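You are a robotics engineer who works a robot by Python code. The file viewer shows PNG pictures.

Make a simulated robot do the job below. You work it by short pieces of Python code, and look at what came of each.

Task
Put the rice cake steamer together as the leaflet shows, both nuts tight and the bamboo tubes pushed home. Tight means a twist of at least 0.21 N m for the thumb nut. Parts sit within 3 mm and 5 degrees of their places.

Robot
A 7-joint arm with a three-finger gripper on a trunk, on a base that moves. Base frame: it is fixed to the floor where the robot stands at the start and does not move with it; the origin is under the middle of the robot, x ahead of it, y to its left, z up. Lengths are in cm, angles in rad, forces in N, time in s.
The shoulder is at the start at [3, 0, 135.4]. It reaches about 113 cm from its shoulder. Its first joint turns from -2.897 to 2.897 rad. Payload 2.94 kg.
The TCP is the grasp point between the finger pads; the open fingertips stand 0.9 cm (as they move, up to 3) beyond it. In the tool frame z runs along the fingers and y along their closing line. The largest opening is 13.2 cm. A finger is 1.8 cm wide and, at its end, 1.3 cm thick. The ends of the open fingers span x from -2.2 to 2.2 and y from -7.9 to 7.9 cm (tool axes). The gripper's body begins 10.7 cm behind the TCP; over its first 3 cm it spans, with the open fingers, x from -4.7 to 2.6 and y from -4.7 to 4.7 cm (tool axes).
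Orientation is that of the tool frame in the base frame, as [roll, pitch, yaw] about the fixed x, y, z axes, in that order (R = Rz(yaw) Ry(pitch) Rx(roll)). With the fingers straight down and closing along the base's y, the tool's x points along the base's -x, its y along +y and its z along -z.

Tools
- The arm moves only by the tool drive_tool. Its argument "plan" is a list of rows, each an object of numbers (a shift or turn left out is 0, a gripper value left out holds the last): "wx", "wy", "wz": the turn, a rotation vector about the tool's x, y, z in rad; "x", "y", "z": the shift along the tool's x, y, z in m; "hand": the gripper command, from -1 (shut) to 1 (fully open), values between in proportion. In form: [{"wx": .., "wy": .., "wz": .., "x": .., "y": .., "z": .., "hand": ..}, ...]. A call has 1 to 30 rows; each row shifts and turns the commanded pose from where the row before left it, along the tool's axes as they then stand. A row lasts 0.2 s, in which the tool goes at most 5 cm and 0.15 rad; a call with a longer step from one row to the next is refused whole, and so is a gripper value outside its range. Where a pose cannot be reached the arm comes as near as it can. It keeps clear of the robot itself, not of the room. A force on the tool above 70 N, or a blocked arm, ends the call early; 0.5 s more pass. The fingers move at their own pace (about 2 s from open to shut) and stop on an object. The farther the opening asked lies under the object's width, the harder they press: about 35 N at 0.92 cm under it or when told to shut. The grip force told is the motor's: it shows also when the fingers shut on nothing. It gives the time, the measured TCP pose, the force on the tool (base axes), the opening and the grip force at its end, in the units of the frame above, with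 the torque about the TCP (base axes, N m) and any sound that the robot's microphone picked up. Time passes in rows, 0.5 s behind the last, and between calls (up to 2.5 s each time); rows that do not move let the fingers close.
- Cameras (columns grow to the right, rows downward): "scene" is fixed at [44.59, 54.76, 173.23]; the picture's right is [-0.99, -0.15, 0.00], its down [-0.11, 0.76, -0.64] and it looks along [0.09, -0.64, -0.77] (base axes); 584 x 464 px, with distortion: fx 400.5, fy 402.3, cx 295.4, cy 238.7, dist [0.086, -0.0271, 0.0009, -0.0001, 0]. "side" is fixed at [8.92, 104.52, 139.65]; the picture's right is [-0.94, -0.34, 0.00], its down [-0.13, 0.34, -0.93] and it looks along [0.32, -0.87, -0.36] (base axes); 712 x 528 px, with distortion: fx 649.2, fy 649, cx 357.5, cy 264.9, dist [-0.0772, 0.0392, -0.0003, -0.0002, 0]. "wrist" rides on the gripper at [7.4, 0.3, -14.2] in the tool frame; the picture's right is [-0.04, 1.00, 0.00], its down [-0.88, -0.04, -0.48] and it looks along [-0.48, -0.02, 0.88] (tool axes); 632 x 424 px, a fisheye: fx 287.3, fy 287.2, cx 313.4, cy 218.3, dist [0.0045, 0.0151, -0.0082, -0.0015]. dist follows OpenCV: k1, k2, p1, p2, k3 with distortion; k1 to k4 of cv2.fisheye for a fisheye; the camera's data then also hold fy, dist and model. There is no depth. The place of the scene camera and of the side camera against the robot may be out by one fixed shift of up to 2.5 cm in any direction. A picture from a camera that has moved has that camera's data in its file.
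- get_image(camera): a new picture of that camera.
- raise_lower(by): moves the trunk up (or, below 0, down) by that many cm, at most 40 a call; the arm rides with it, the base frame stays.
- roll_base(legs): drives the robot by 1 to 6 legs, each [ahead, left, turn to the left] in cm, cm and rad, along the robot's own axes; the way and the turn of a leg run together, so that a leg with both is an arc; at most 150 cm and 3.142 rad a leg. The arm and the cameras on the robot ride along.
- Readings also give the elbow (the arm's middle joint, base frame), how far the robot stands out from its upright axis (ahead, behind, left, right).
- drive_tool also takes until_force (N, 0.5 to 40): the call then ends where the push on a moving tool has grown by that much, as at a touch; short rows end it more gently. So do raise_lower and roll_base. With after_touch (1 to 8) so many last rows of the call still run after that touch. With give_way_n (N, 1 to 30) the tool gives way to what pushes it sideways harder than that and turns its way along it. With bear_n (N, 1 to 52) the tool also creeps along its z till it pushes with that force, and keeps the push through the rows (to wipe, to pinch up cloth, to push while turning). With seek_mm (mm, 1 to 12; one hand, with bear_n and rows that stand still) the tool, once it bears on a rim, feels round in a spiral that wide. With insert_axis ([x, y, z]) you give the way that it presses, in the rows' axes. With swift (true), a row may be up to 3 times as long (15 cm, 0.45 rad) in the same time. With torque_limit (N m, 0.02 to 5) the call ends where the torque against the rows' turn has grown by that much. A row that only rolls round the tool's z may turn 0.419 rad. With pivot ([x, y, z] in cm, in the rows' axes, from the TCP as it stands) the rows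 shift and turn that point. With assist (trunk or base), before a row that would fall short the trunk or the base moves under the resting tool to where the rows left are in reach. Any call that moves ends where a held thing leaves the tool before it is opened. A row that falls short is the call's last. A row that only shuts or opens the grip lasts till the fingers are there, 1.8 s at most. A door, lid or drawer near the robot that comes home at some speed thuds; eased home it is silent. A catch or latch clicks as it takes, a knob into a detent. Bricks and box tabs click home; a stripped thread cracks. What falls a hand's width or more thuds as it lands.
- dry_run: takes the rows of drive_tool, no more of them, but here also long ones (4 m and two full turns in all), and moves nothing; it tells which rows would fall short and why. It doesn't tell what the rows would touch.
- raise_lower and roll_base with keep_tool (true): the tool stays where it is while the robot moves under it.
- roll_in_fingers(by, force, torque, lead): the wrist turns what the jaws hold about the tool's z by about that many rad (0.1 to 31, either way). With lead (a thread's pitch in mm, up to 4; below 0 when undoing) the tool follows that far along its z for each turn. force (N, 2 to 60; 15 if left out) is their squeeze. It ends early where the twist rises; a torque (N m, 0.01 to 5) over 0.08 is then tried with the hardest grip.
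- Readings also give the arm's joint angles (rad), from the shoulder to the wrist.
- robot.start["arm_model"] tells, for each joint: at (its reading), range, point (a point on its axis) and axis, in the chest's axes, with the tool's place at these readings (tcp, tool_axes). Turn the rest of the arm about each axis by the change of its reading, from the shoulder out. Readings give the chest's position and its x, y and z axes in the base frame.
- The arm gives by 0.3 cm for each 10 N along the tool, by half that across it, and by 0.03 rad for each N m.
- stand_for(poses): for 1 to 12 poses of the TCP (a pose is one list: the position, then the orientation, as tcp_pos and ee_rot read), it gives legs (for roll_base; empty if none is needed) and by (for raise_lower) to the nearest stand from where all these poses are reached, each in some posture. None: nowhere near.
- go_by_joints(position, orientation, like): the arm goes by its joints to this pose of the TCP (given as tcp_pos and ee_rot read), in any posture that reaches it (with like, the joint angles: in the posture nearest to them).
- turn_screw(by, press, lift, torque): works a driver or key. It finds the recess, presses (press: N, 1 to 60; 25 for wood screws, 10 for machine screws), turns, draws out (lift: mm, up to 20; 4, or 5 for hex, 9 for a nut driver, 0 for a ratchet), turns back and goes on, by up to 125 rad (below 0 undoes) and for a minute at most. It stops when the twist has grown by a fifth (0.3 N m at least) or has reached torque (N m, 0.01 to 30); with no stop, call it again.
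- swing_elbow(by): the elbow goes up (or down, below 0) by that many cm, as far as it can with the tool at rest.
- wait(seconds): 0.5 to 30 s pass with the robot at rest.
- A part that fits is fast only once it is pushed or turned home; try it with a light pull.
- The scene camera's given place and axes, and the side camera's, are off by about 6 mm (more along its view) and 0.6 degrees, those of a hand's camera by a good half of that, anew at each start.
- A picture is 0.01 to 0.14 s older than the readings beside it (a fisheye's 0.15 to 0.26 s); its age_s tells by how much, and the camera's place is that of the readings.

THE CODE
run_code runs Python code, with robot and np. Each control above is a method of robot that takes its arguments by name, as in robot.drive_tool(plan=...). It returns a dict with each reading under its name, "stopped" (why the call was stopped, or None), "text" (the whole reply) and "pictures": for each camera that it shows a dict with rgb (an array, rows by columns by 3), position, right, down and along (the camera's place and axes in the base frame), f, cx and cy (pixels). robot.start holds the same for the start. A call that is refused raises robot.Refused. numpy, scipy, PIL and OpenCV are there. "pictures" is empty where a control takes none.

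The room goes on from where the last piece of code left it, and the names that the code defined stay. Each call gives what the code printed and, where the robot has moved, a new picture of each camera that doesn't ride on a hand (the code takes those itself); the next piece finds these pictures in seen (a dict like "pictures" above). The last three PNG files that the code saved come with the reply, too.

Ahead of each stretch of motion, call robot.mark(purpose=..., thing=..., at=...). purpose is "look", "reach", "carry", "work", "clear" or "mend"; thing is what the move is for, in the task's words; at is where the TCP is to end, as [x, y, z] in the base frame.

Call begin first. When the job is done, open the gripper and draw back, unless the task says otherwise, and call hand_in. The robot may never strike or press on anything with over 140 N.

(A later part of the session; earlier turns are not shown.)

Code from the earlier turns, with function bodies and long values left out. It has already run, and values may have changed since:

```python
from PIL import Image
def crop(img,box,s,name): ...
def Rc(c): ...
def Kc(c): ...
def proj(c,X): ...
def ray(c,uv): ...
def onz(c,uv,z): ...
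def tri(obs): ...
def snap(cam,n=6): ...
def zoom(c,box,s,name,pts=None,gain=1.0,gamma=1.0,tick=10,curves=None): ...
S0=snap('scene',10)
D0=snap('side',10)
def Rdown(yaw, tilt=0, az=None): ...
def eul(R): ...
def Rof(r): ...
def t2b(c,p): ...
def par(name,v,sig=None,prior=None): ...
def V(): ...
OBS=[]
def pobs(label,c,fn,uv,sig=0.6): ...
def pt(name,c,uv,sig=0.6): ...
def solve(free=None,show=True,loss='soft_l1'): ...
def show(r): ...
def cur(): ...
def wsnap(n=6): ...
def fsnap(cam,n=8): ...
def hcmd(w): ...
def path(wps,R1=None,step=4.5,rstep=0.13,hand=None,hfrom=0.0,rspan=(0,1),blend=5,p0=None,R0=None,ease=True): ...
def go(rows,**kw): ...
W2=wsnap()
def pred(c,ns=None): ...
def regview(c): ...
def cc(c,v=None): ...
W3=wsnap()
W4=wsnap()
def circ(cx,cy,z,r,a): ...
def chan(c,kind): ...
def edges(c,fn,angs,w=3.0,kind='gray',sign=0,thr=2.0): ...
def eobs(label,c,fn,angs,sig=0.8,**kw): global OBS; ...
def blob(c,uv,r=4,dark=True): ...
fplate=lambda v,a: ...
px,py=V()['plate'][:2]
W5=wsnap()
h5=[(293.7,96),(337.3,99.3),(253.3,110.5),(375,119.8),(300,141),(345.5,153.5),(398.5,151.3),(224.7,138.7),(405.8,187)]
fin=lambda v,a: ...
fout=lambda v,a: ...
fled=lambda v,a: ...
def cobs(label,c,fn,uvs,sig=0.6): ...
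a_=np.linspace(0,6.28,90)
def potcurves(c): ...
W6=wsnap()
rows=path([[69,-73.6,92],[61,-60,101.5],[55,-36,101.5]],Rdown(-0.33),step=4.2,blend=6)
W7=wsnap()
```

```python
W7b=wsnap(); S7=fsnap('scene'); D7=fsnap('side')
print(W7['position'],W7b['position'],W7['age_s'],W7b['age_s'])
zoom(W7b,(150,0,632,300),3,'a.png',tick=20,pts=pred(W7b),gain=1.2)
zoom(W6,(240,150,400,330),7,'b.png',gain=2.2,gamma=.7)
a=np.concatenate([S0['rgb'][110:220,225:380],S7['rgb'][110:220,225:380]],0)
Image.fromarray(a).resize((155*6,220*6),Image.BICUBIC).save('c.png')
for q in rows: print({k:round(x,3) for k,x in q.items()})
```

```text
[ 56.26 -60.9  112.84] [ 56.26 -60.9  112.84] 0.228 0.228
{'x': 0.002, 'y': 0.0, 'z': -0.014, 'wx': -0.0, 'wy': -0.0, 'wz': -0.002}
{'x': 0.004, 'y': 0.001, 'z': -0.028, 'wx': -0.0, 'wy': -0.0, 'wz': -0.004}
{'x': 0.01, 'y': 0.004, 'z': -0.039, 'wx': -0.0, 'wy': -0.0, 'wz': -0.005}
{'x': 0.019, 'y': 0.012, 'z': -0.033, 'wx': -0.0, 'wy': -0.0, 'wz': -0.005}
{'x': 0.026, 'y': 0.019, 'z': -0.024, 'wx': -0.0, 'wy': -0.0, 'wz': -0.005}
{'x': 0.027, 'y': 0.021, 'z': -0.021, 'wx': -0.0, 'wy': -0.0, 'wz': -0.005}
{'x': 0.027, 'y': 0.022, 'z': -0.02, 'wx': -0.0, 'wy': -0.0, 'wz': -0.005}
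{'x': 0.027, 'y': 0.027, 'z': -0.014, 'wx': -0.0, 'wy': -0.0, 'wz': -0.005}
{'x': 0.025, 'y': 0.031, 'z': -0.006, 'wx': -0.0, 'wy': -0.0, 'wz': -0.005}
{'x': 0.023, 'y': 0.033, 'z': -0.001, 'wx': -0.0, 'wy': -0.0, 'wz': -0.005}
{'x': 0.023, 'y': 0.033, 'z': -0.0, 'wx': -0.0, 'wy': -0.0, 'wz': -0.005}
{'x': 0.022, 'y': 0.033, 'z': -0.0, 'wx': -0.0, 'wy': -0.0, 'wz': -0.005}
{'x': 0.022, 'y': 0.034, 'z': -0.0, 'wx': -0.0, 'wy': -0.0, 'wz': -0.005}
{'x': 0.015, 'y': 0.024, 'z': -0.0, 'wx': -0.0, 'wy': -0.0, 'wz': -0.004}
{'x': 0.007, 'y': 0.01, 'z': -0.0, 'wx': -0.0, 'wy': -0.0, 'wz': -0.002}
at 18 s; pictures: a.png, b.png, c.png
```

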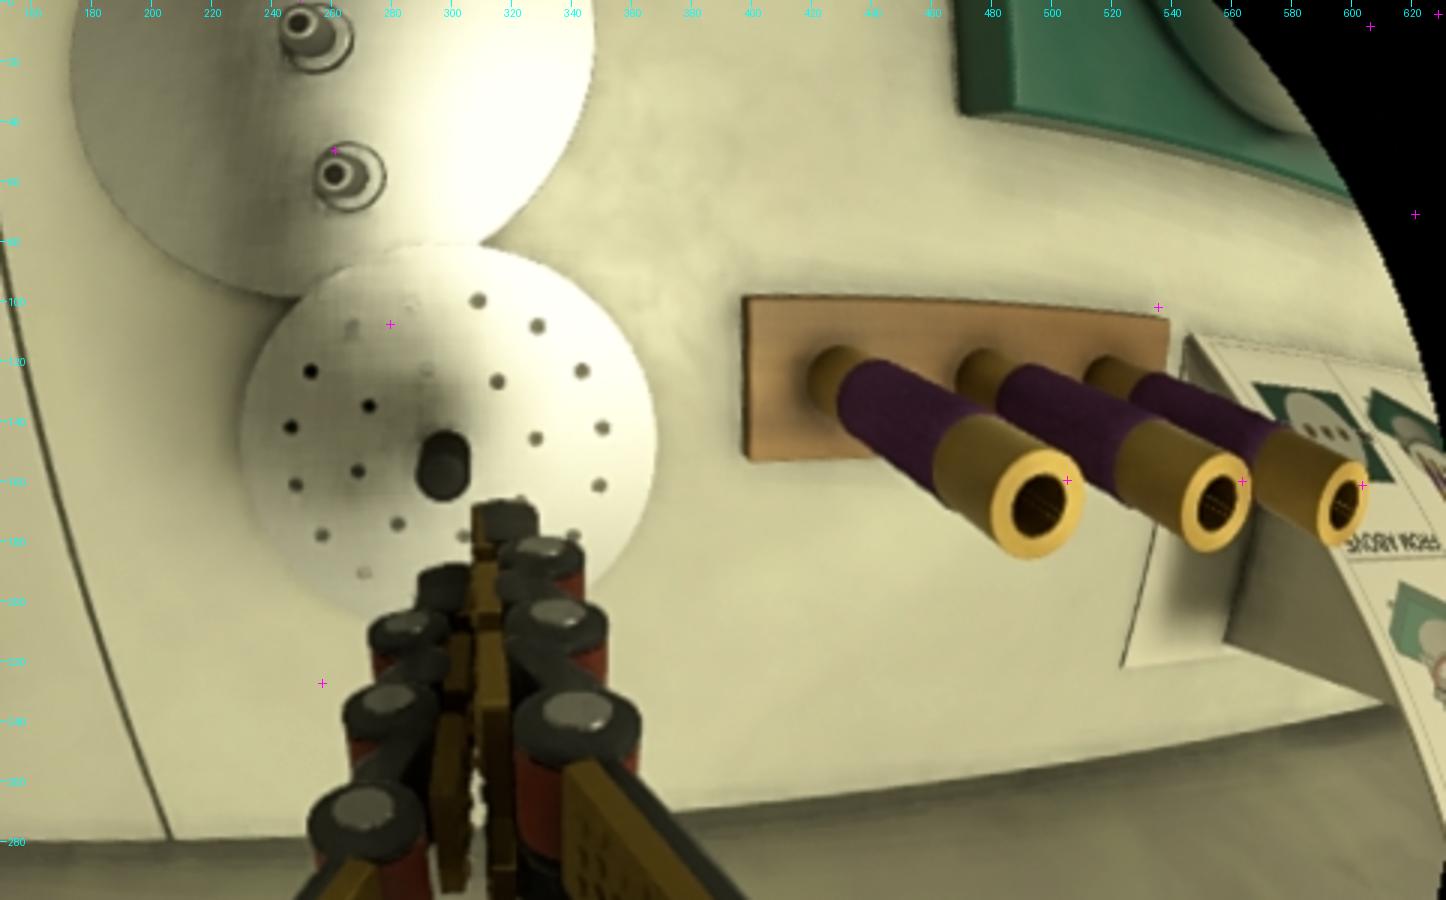

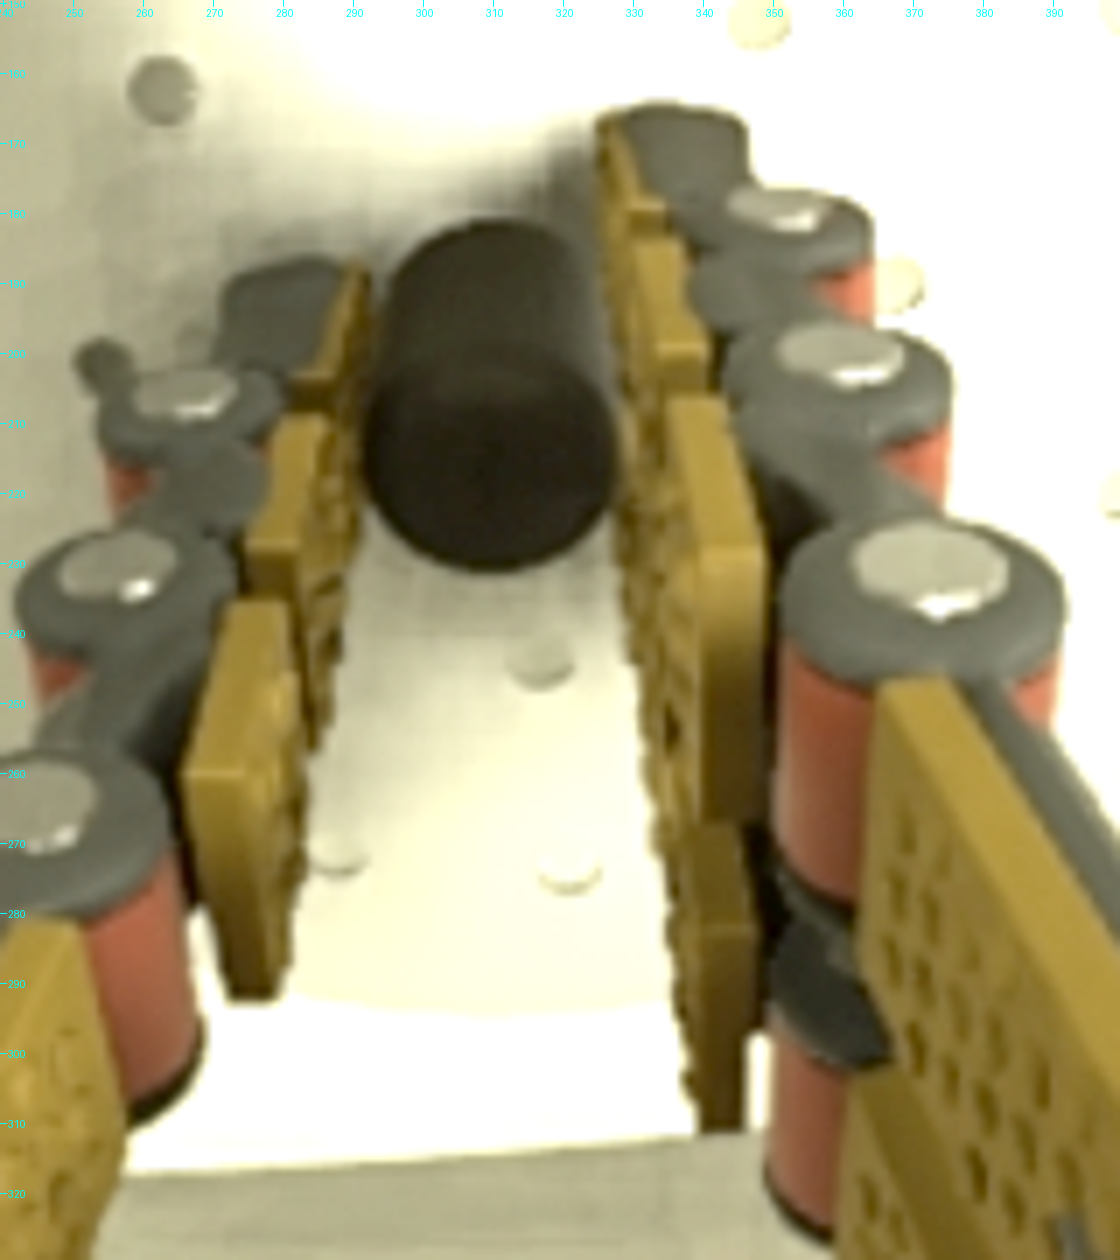

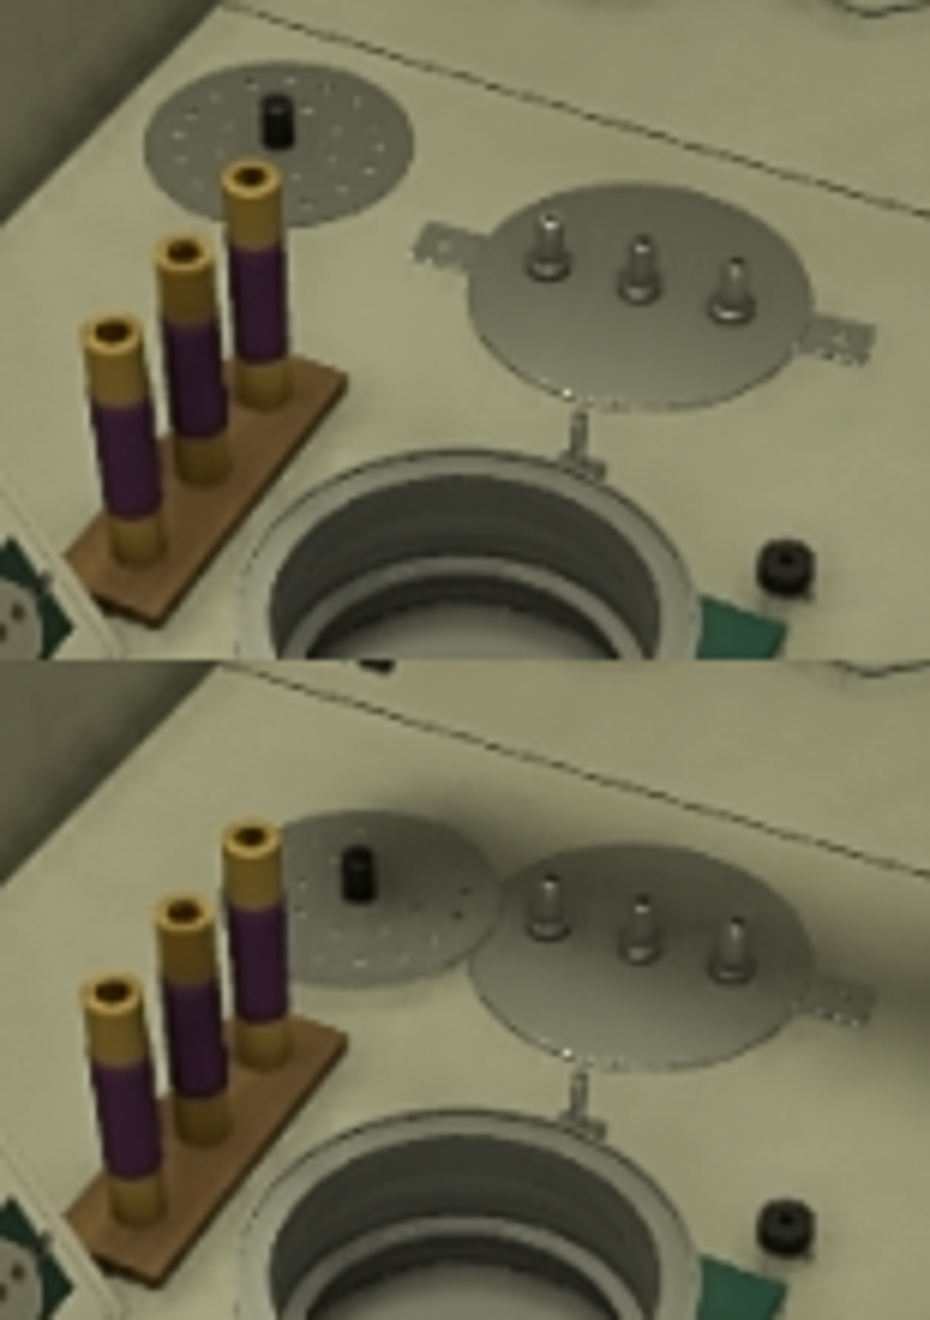

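```python
W7b['id']='W7s'; par('W7s_p',[0,0,0],3); par('W7s_w',[0,0,0],0.05)
for k,uv in dict(noz2=blob(W7b,(249.3,7),4.5),noz3=blob(W7b,(261,57.5),4.5),tube1=(495.8,167.5),tube2=(555,166.8),tube3=(597.3,167.3),baseBR=(487.8,38)).items(): pt(k,W7b,uv,0.7)
par('knob2',[64,-63,80.7]); pt('knob2',W7b,(297.3,158.5),0.7); pt('knob2',S7,(284.7,142.3),0.6)
solve(free=['W7s_p','W7s_w','knob2'])
print(cc(W7b)['position']-W7b['position'], cc(W6)['position']-W6['position'])
zoom(S7,(260,125,320,175),14,'a.png',pts=pred(S7,['knob2']),gain=1.3)
zoom(D7,(345,200,425,240),12,'b.png',pts=pred(D7,['knob2']),gain=1.6)
```

```text
W7s_p      [ 0.48 -0.31 -0.95] +- [0.19 0.21 0.14]
W7s_w      [ 0.003  -0.0056 -0.0075] +- [0.0082 0.0053 0.0042]
knob2      [ 63.72 -65.49  81.09] +- [0.12 0.15 0.32]
cost 61.4 n 532 bad [('pad75', 'W2', 1.69), ('fled', 'side', 3.08)]
[-0.52094036  0.828817    0.09159119] [-0.05270325  0.09810355 -0.58902744]
at 18 s; pictures: a.png, b.png
```

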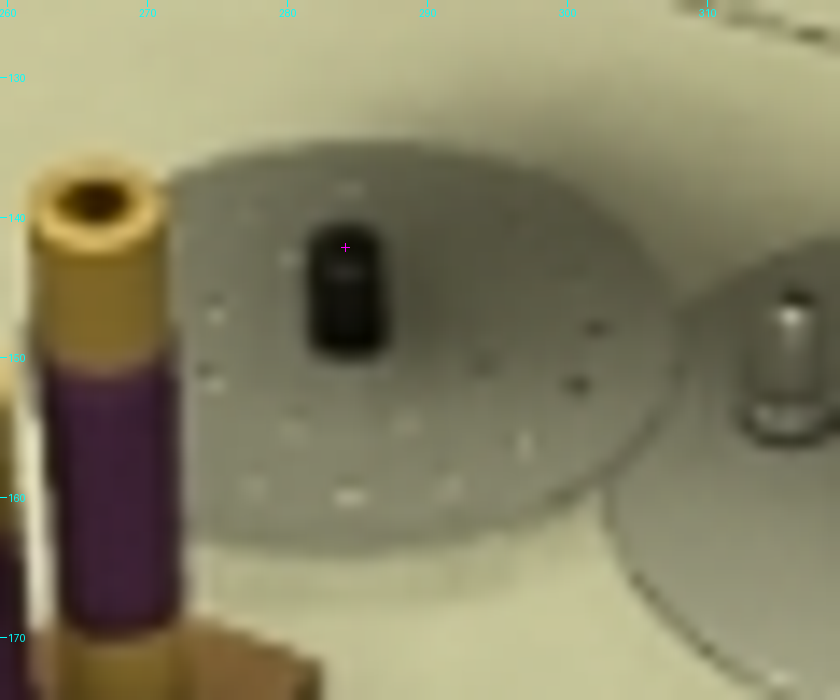

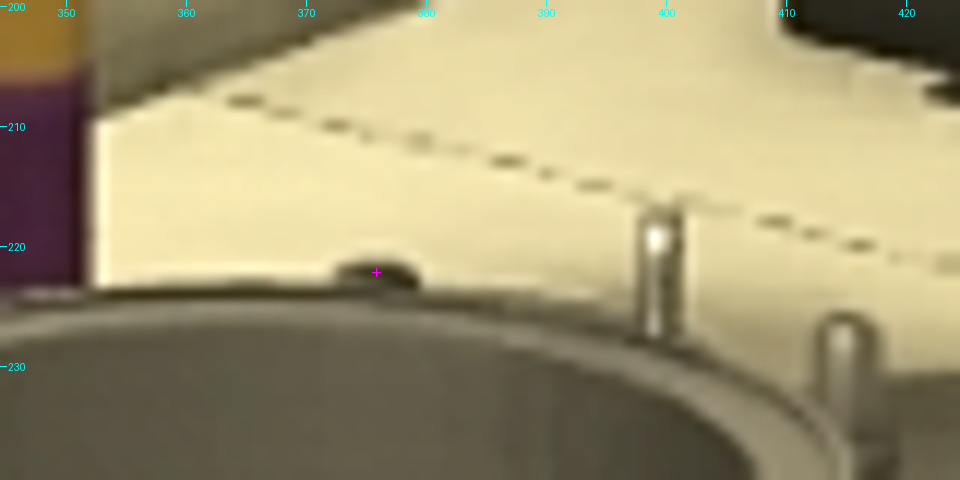

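```python
OBS[:]=[o for o in OBS if o[1] is not W7b or o[0]=='knob2']
robot.mark(purpose='mend',thing='steamer plate',at=[63.7,-65.5,81.6])
r=go(path([[63.72,-65.49,87]],Rdown(-0.36),step=2.5,hand=hcmd(4.6)))
W8=wsnap(); zoom(W8,(150,0,520,330),3,'a.png',tick=20,pts=pred(W8,['knob2','noz3','ear2']),gain=1.2)
```

```text
{'stopped': None, 'clock': 20.3, 'tcp_pos': [63.61, -65.27, 87.08], 'ee_rot': [3.141, 0.004, 2.783], 'contact_force': [-0.6, 0.1, -0.5], 'wrist_torque': [0.01, 0.03, -0.01], 'grip_width': 4.56, 'gripper_force': 0.0}
    joint angles: [0.454, 0.738, 0.456, 1.037, 0.005, 0.901, -0.098]
    joints allow a turn about the tool's z of: [2.967, -2.793]
at 20 s; pictures: scene, side, a.png
```

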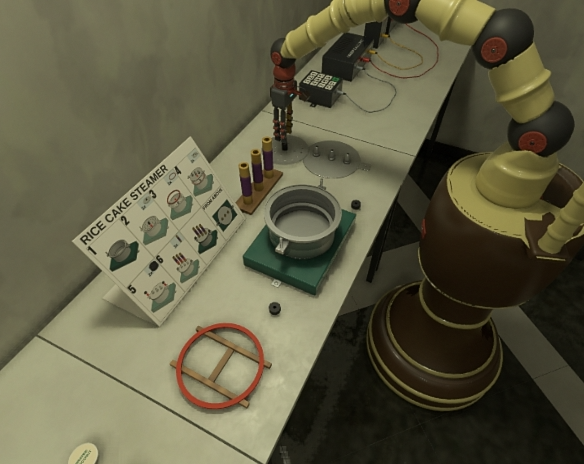

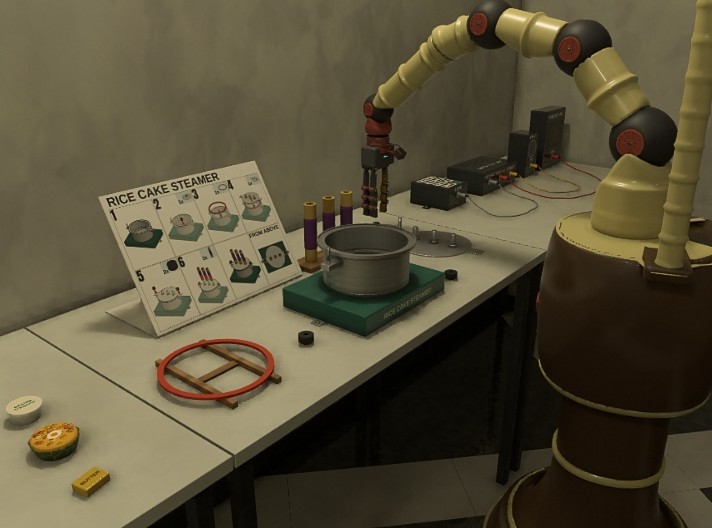

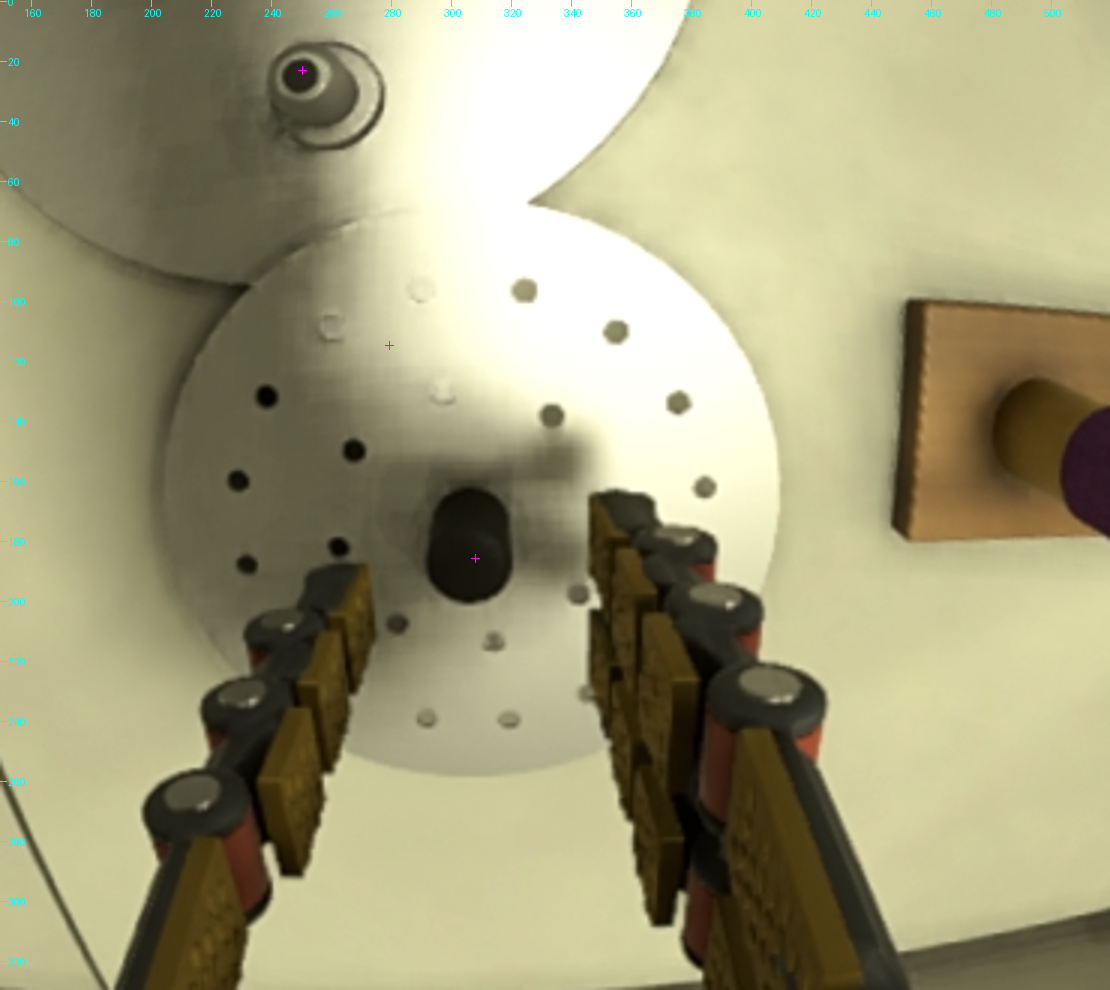

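```python
regview(W8)
k=onz(cc(W8),(306,187),80.95); print(k)
rows=path([[k[0],k[1],83.5],[k[0],k[1],82.2]],step=1.5,blend=1,ease=False)+[dict(z=0.002)]*8
r=go(rows,until_force=3)
W9=wsnap(); zoom(W9,(160,40,470,330),3,'a.png',gain=1.3,tick=20)
```

```text
[ 63.81360755 -65.69907955  80.95      ]
{'stopped': "stopped in row 10: the force on the tool changed by as much as was asked; the commanded pose now lies on the row's line, as far along as the tool got", 'clock': 24.0, 'tcp_pos': [63.8, -65.77, 81.34], 'ee_rot': [3.141, 0.004, 2.783], 'contact_force': [0.6, -0.4, 1.0], 'wrist_torque': [0.01, -0.03, -0.03], 'grip_width': 4.56, 'gripper_force': 0.1}
    joint angles: [0.457, 0.829, 0.466, 0.993, 0.005, 0.845, -0.101]
    joints allow a turn about the tool's z of: [2.967, -2.793]
    stopped in row 10: the force on the tool changed by as much as was asked; the commanded pose now lies on the row's line, as far along as the tool got
at 24 s; pictures: scene, side, a.png
```

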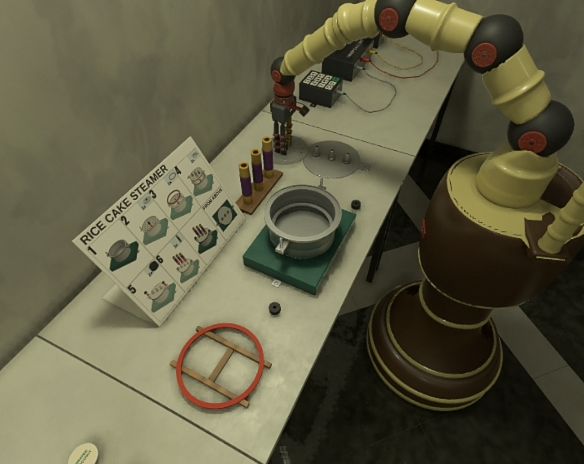

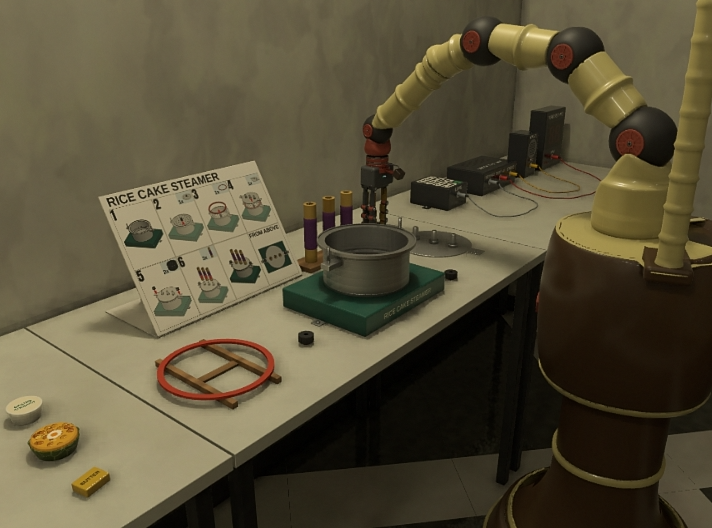

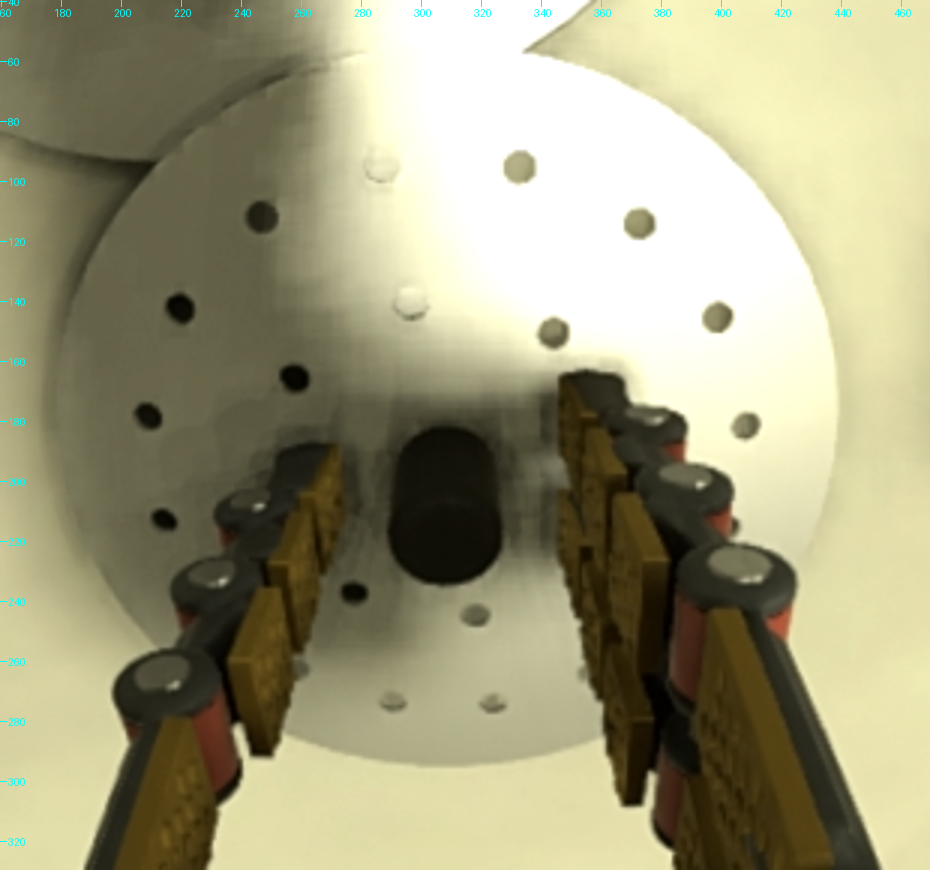

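```python
r=go([dict(hand=-1.0),dict(),dict()])
Wa=wsnap()
r=go([dict(z=-0.004),dict(z=-0.008),dict(z=-0.01),dict(z=-0.006),dict(z=-0.002),dict(),dict(),dict(),dict(),dict()])
Wb=wsnap()
for c in (Wa,Wb): print([np.round(blob(c,u,6.5),2) for u in[(333,95),(373,114),(345,150),(399,145),(220,142),(247,112)]])
zoom(Wa,(160,40,470,330),3,'a.png',gain=1.3,tick=20); zoom(Wb,(160,40,470,330),3,'b.png',gain=1.3,tick=20)
```

```text
{'stopped': None, 'clock': 26.0, 'tcp_pos': [63.77, -65.76, 81.33], 'ee_rot': [-3.138, 0.004, 2.784], 'contact_force': [-0.3, 0.3, 0.6], 'wrist_torque': [0.03, 0.02, -0.01], 'grip_width': 2.1, 'gripper_force': 34.8}
    mean force: [-0.1, -0.05, 0.3]
    joint angles: [0.456, 0.827, 0.468, 0.995, -0.003, 0.841, -0.094]
    joints allow a turn about the tool's z of: [2.967, -2.793]
{'stopped': None, 'clock': 28.1, 'tcp_pos': [63.84, -65.75, 84.36], 'ee_rot': [-3.136, 0.004, 2.784], 'contact_force': [-0.3, -0.4, -0.6], 'wrist_torque': [0.01, 0.02, -0.04], 'grip_width': 2.1, 'gripper_force': 35.4}
    mean force: [-0.11, -0.11, -1.43]
    joint angles: [0.456, 0.784, 0.459, 1.014, -0.003, 0.873, -0.094]
    joints allow a turn about the tool's z of: [2.967, -2.793]
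[array([335.07,  96.11]), array([375.12, 114.99]), array([346.12, 151.54]), array([401.03, 146.35]), array([221.65, 142.73]), array([248.74, 112.38])]
[array([334.99,  96.03]), array([374.9, 114.9]), array([346.1 , 151.34]), array([400.84, 146.22]), array([221.9 , 142.56]), array([248.47, 112.35])]
at 28 s; pictures: scene, side, a.png, b.png
```

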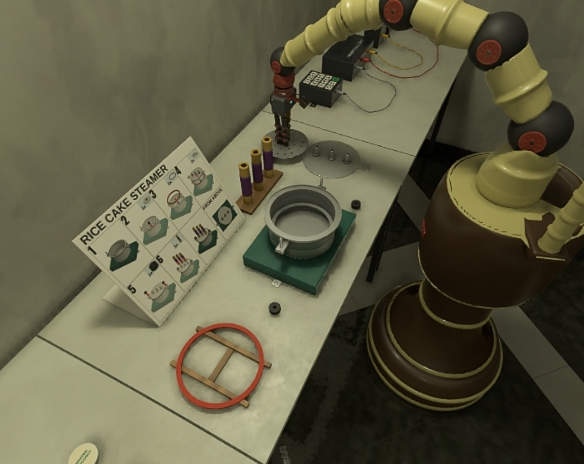

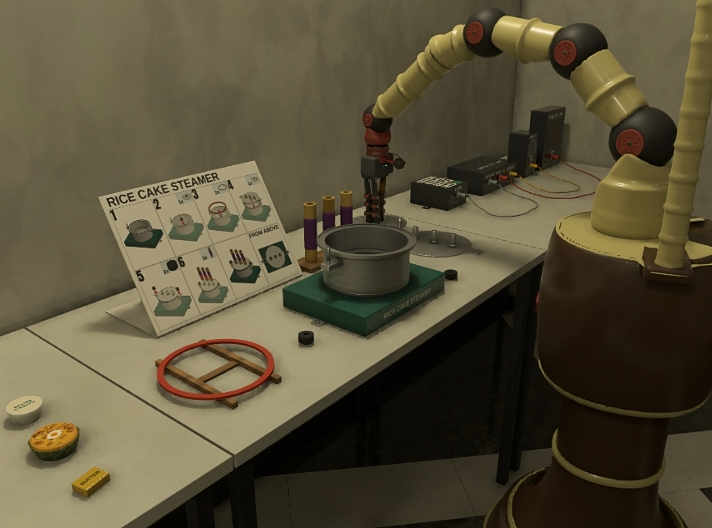

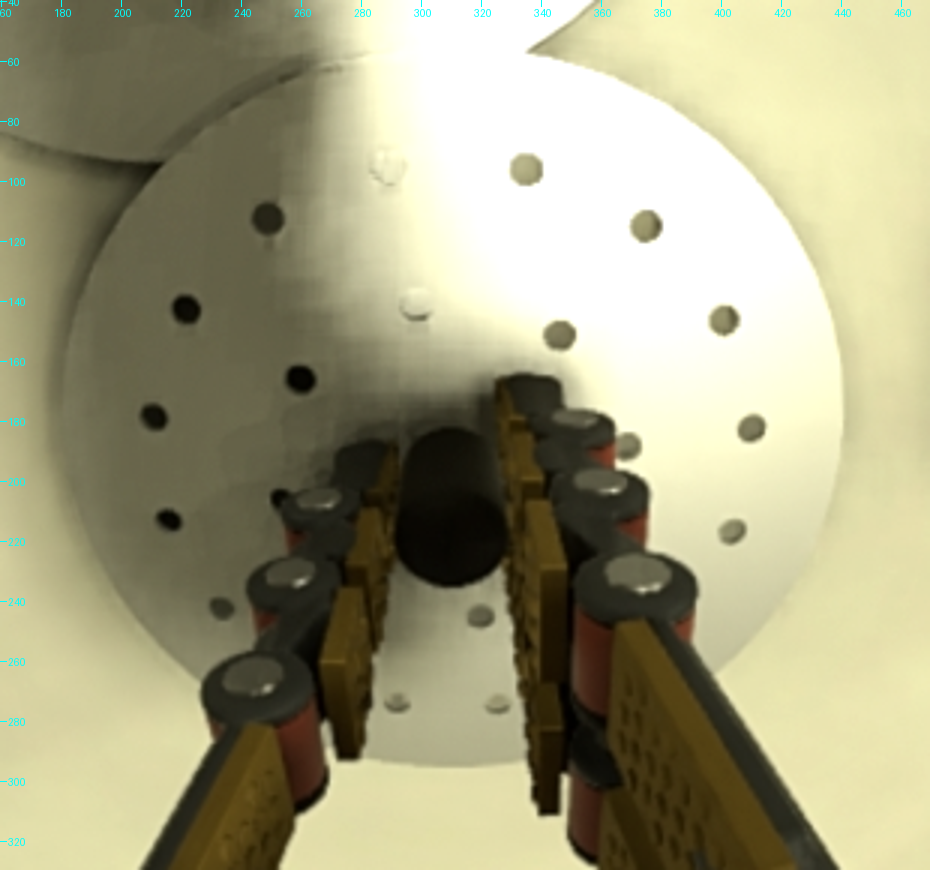

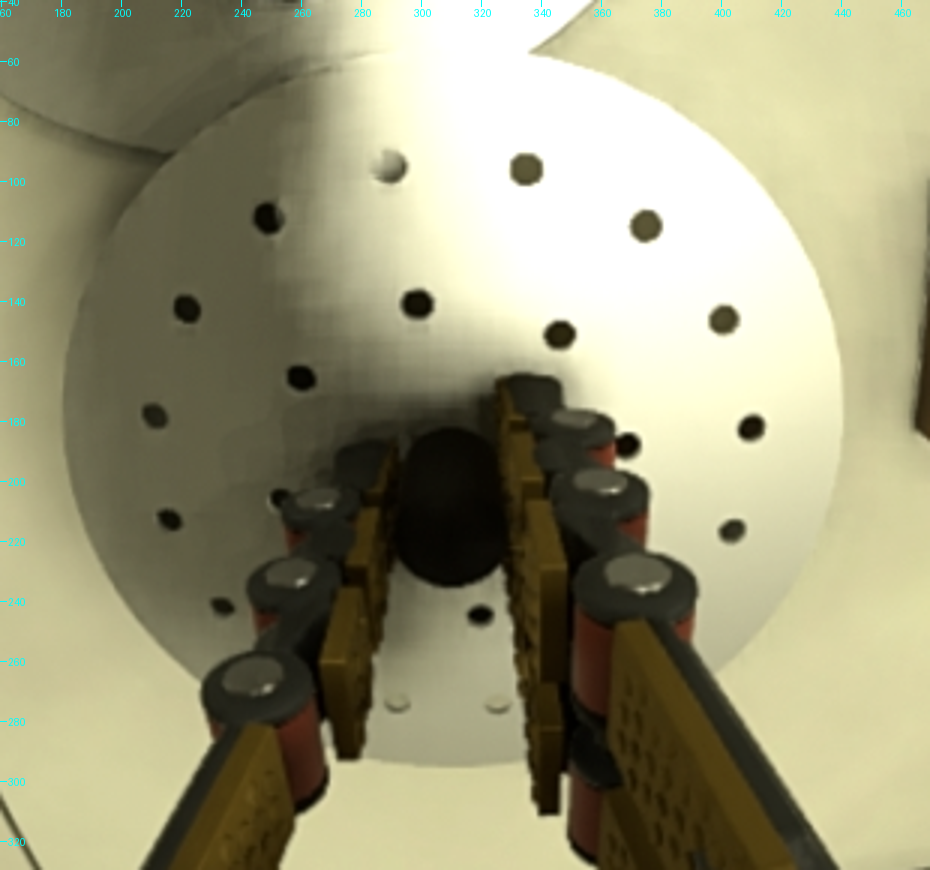

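```python
robot.mark(purpose='carry',thing='steamer plate',at=[51.6,-21.85,88.8])
r=go(path([[61,-65,91],[54,-55,100],[51.8,-33,100]],Rdown(-0.33),step=2.8,blend=6))
W10=wsnap(); S10=fsnap('scene'); D10=fsnap('side')
zoom(W10,(0,0,632,424),2,'b.png',tick=50,curves=potcurves(W10),pts=pred(W10))
print([np.round(blob(W10,u,6.5),2) for u in[(333,95),(373,114),(345,150),(399,145),(220,142),(247,112)]])
```

```text
{'stopped': None, 'clock': 32.8, 'tcp_pos': [52.02, -33.01, 100.34], 'ee_rot': [3.134, 0.005, 2.809], 'contact_force': [-0.1, 0.1, -1.0], 'wrist_torque': [0.02, 0.01, 0.01], 'grip_width': 2.1, 'gripper_force': 34.8}
    joint angles: [0.0, 0.12, 0.583, 1.606, 0.009, 0.822, 0.328]
    joints allow a turn about the tool's z of: [2.618, -3.316]
[array([334.91,  96.65]), array([375.34, 114.88]), array([341.93, 158.98]), array([403.51, 148.64]), array([218.88, 145.08]), array([248.26, 112.47])]
at 33 s; pictures: scene, side, b.png
```

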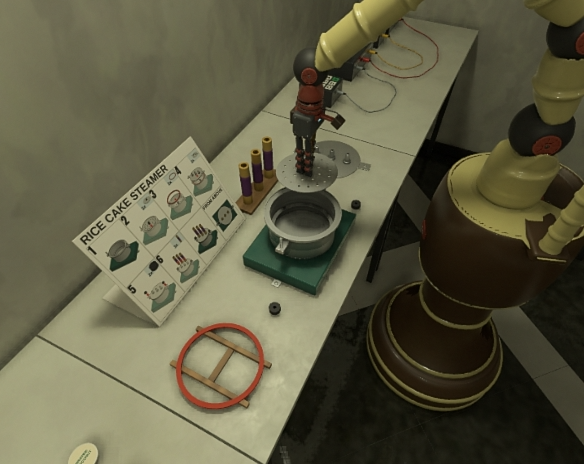

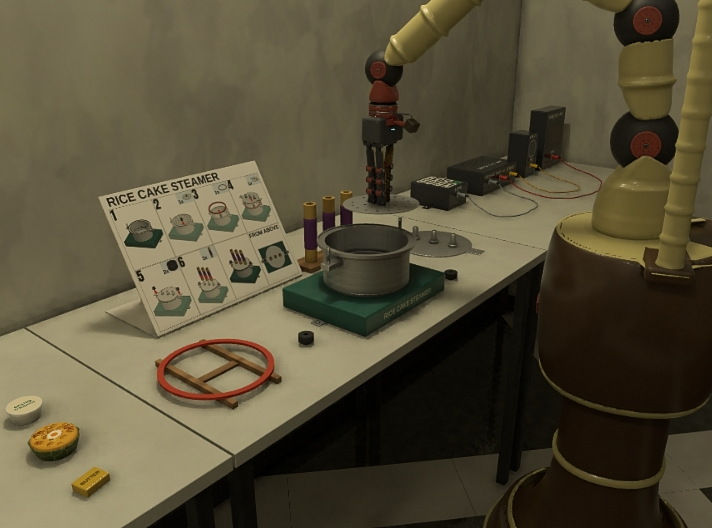

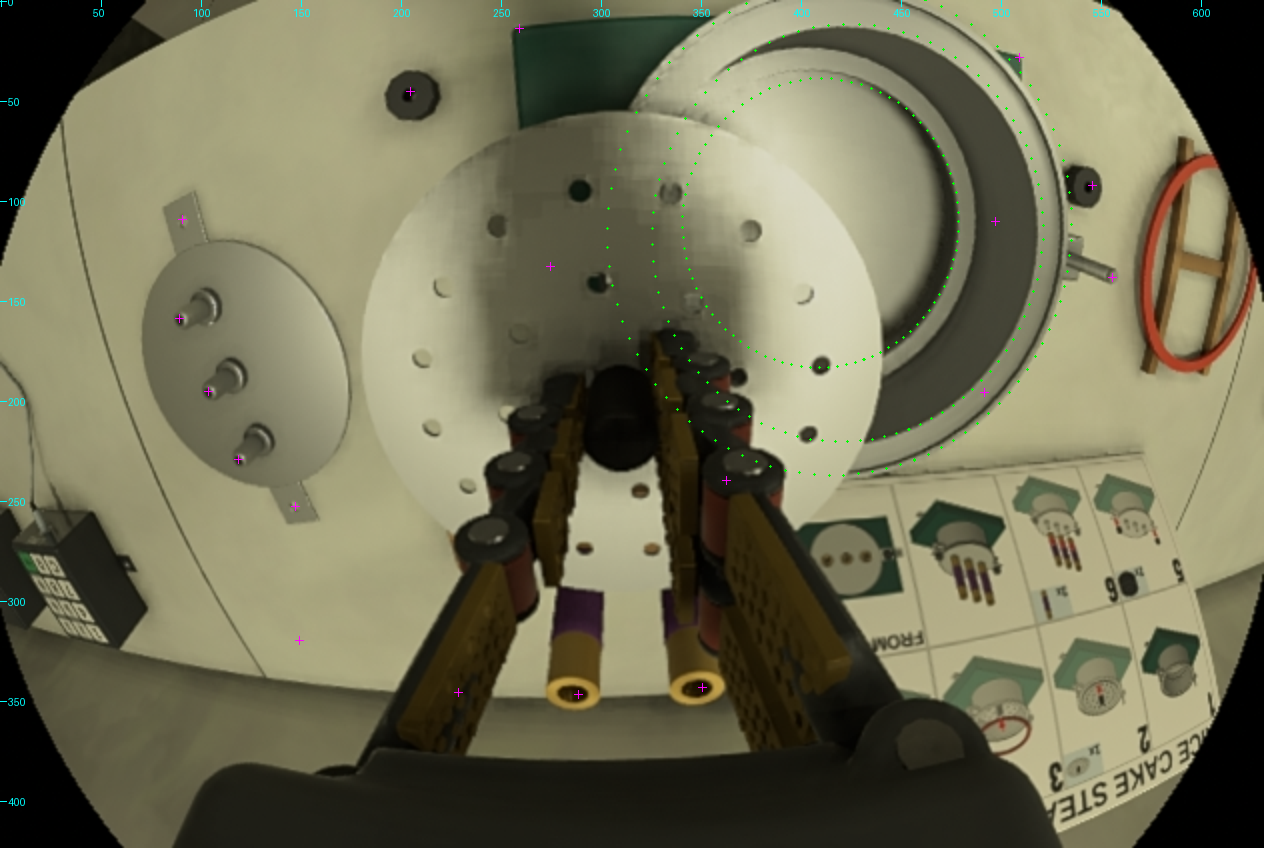

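```python
regview(W10)
zoom(W10,(490,60,632,200),9,'a.png',curves=potcurves(W10),pts=pred(W10),gain=1.3)
zoom(W10,(60,20,230,270),5,'b.png',pts=pred(W10),gain=1.3)
zoom(W10,(250,200,632,424),4,'c.png',pts=pred(W10),gain=1.3)
```

```text
at 33 s; pictures: a.png, b.png, c.png
```

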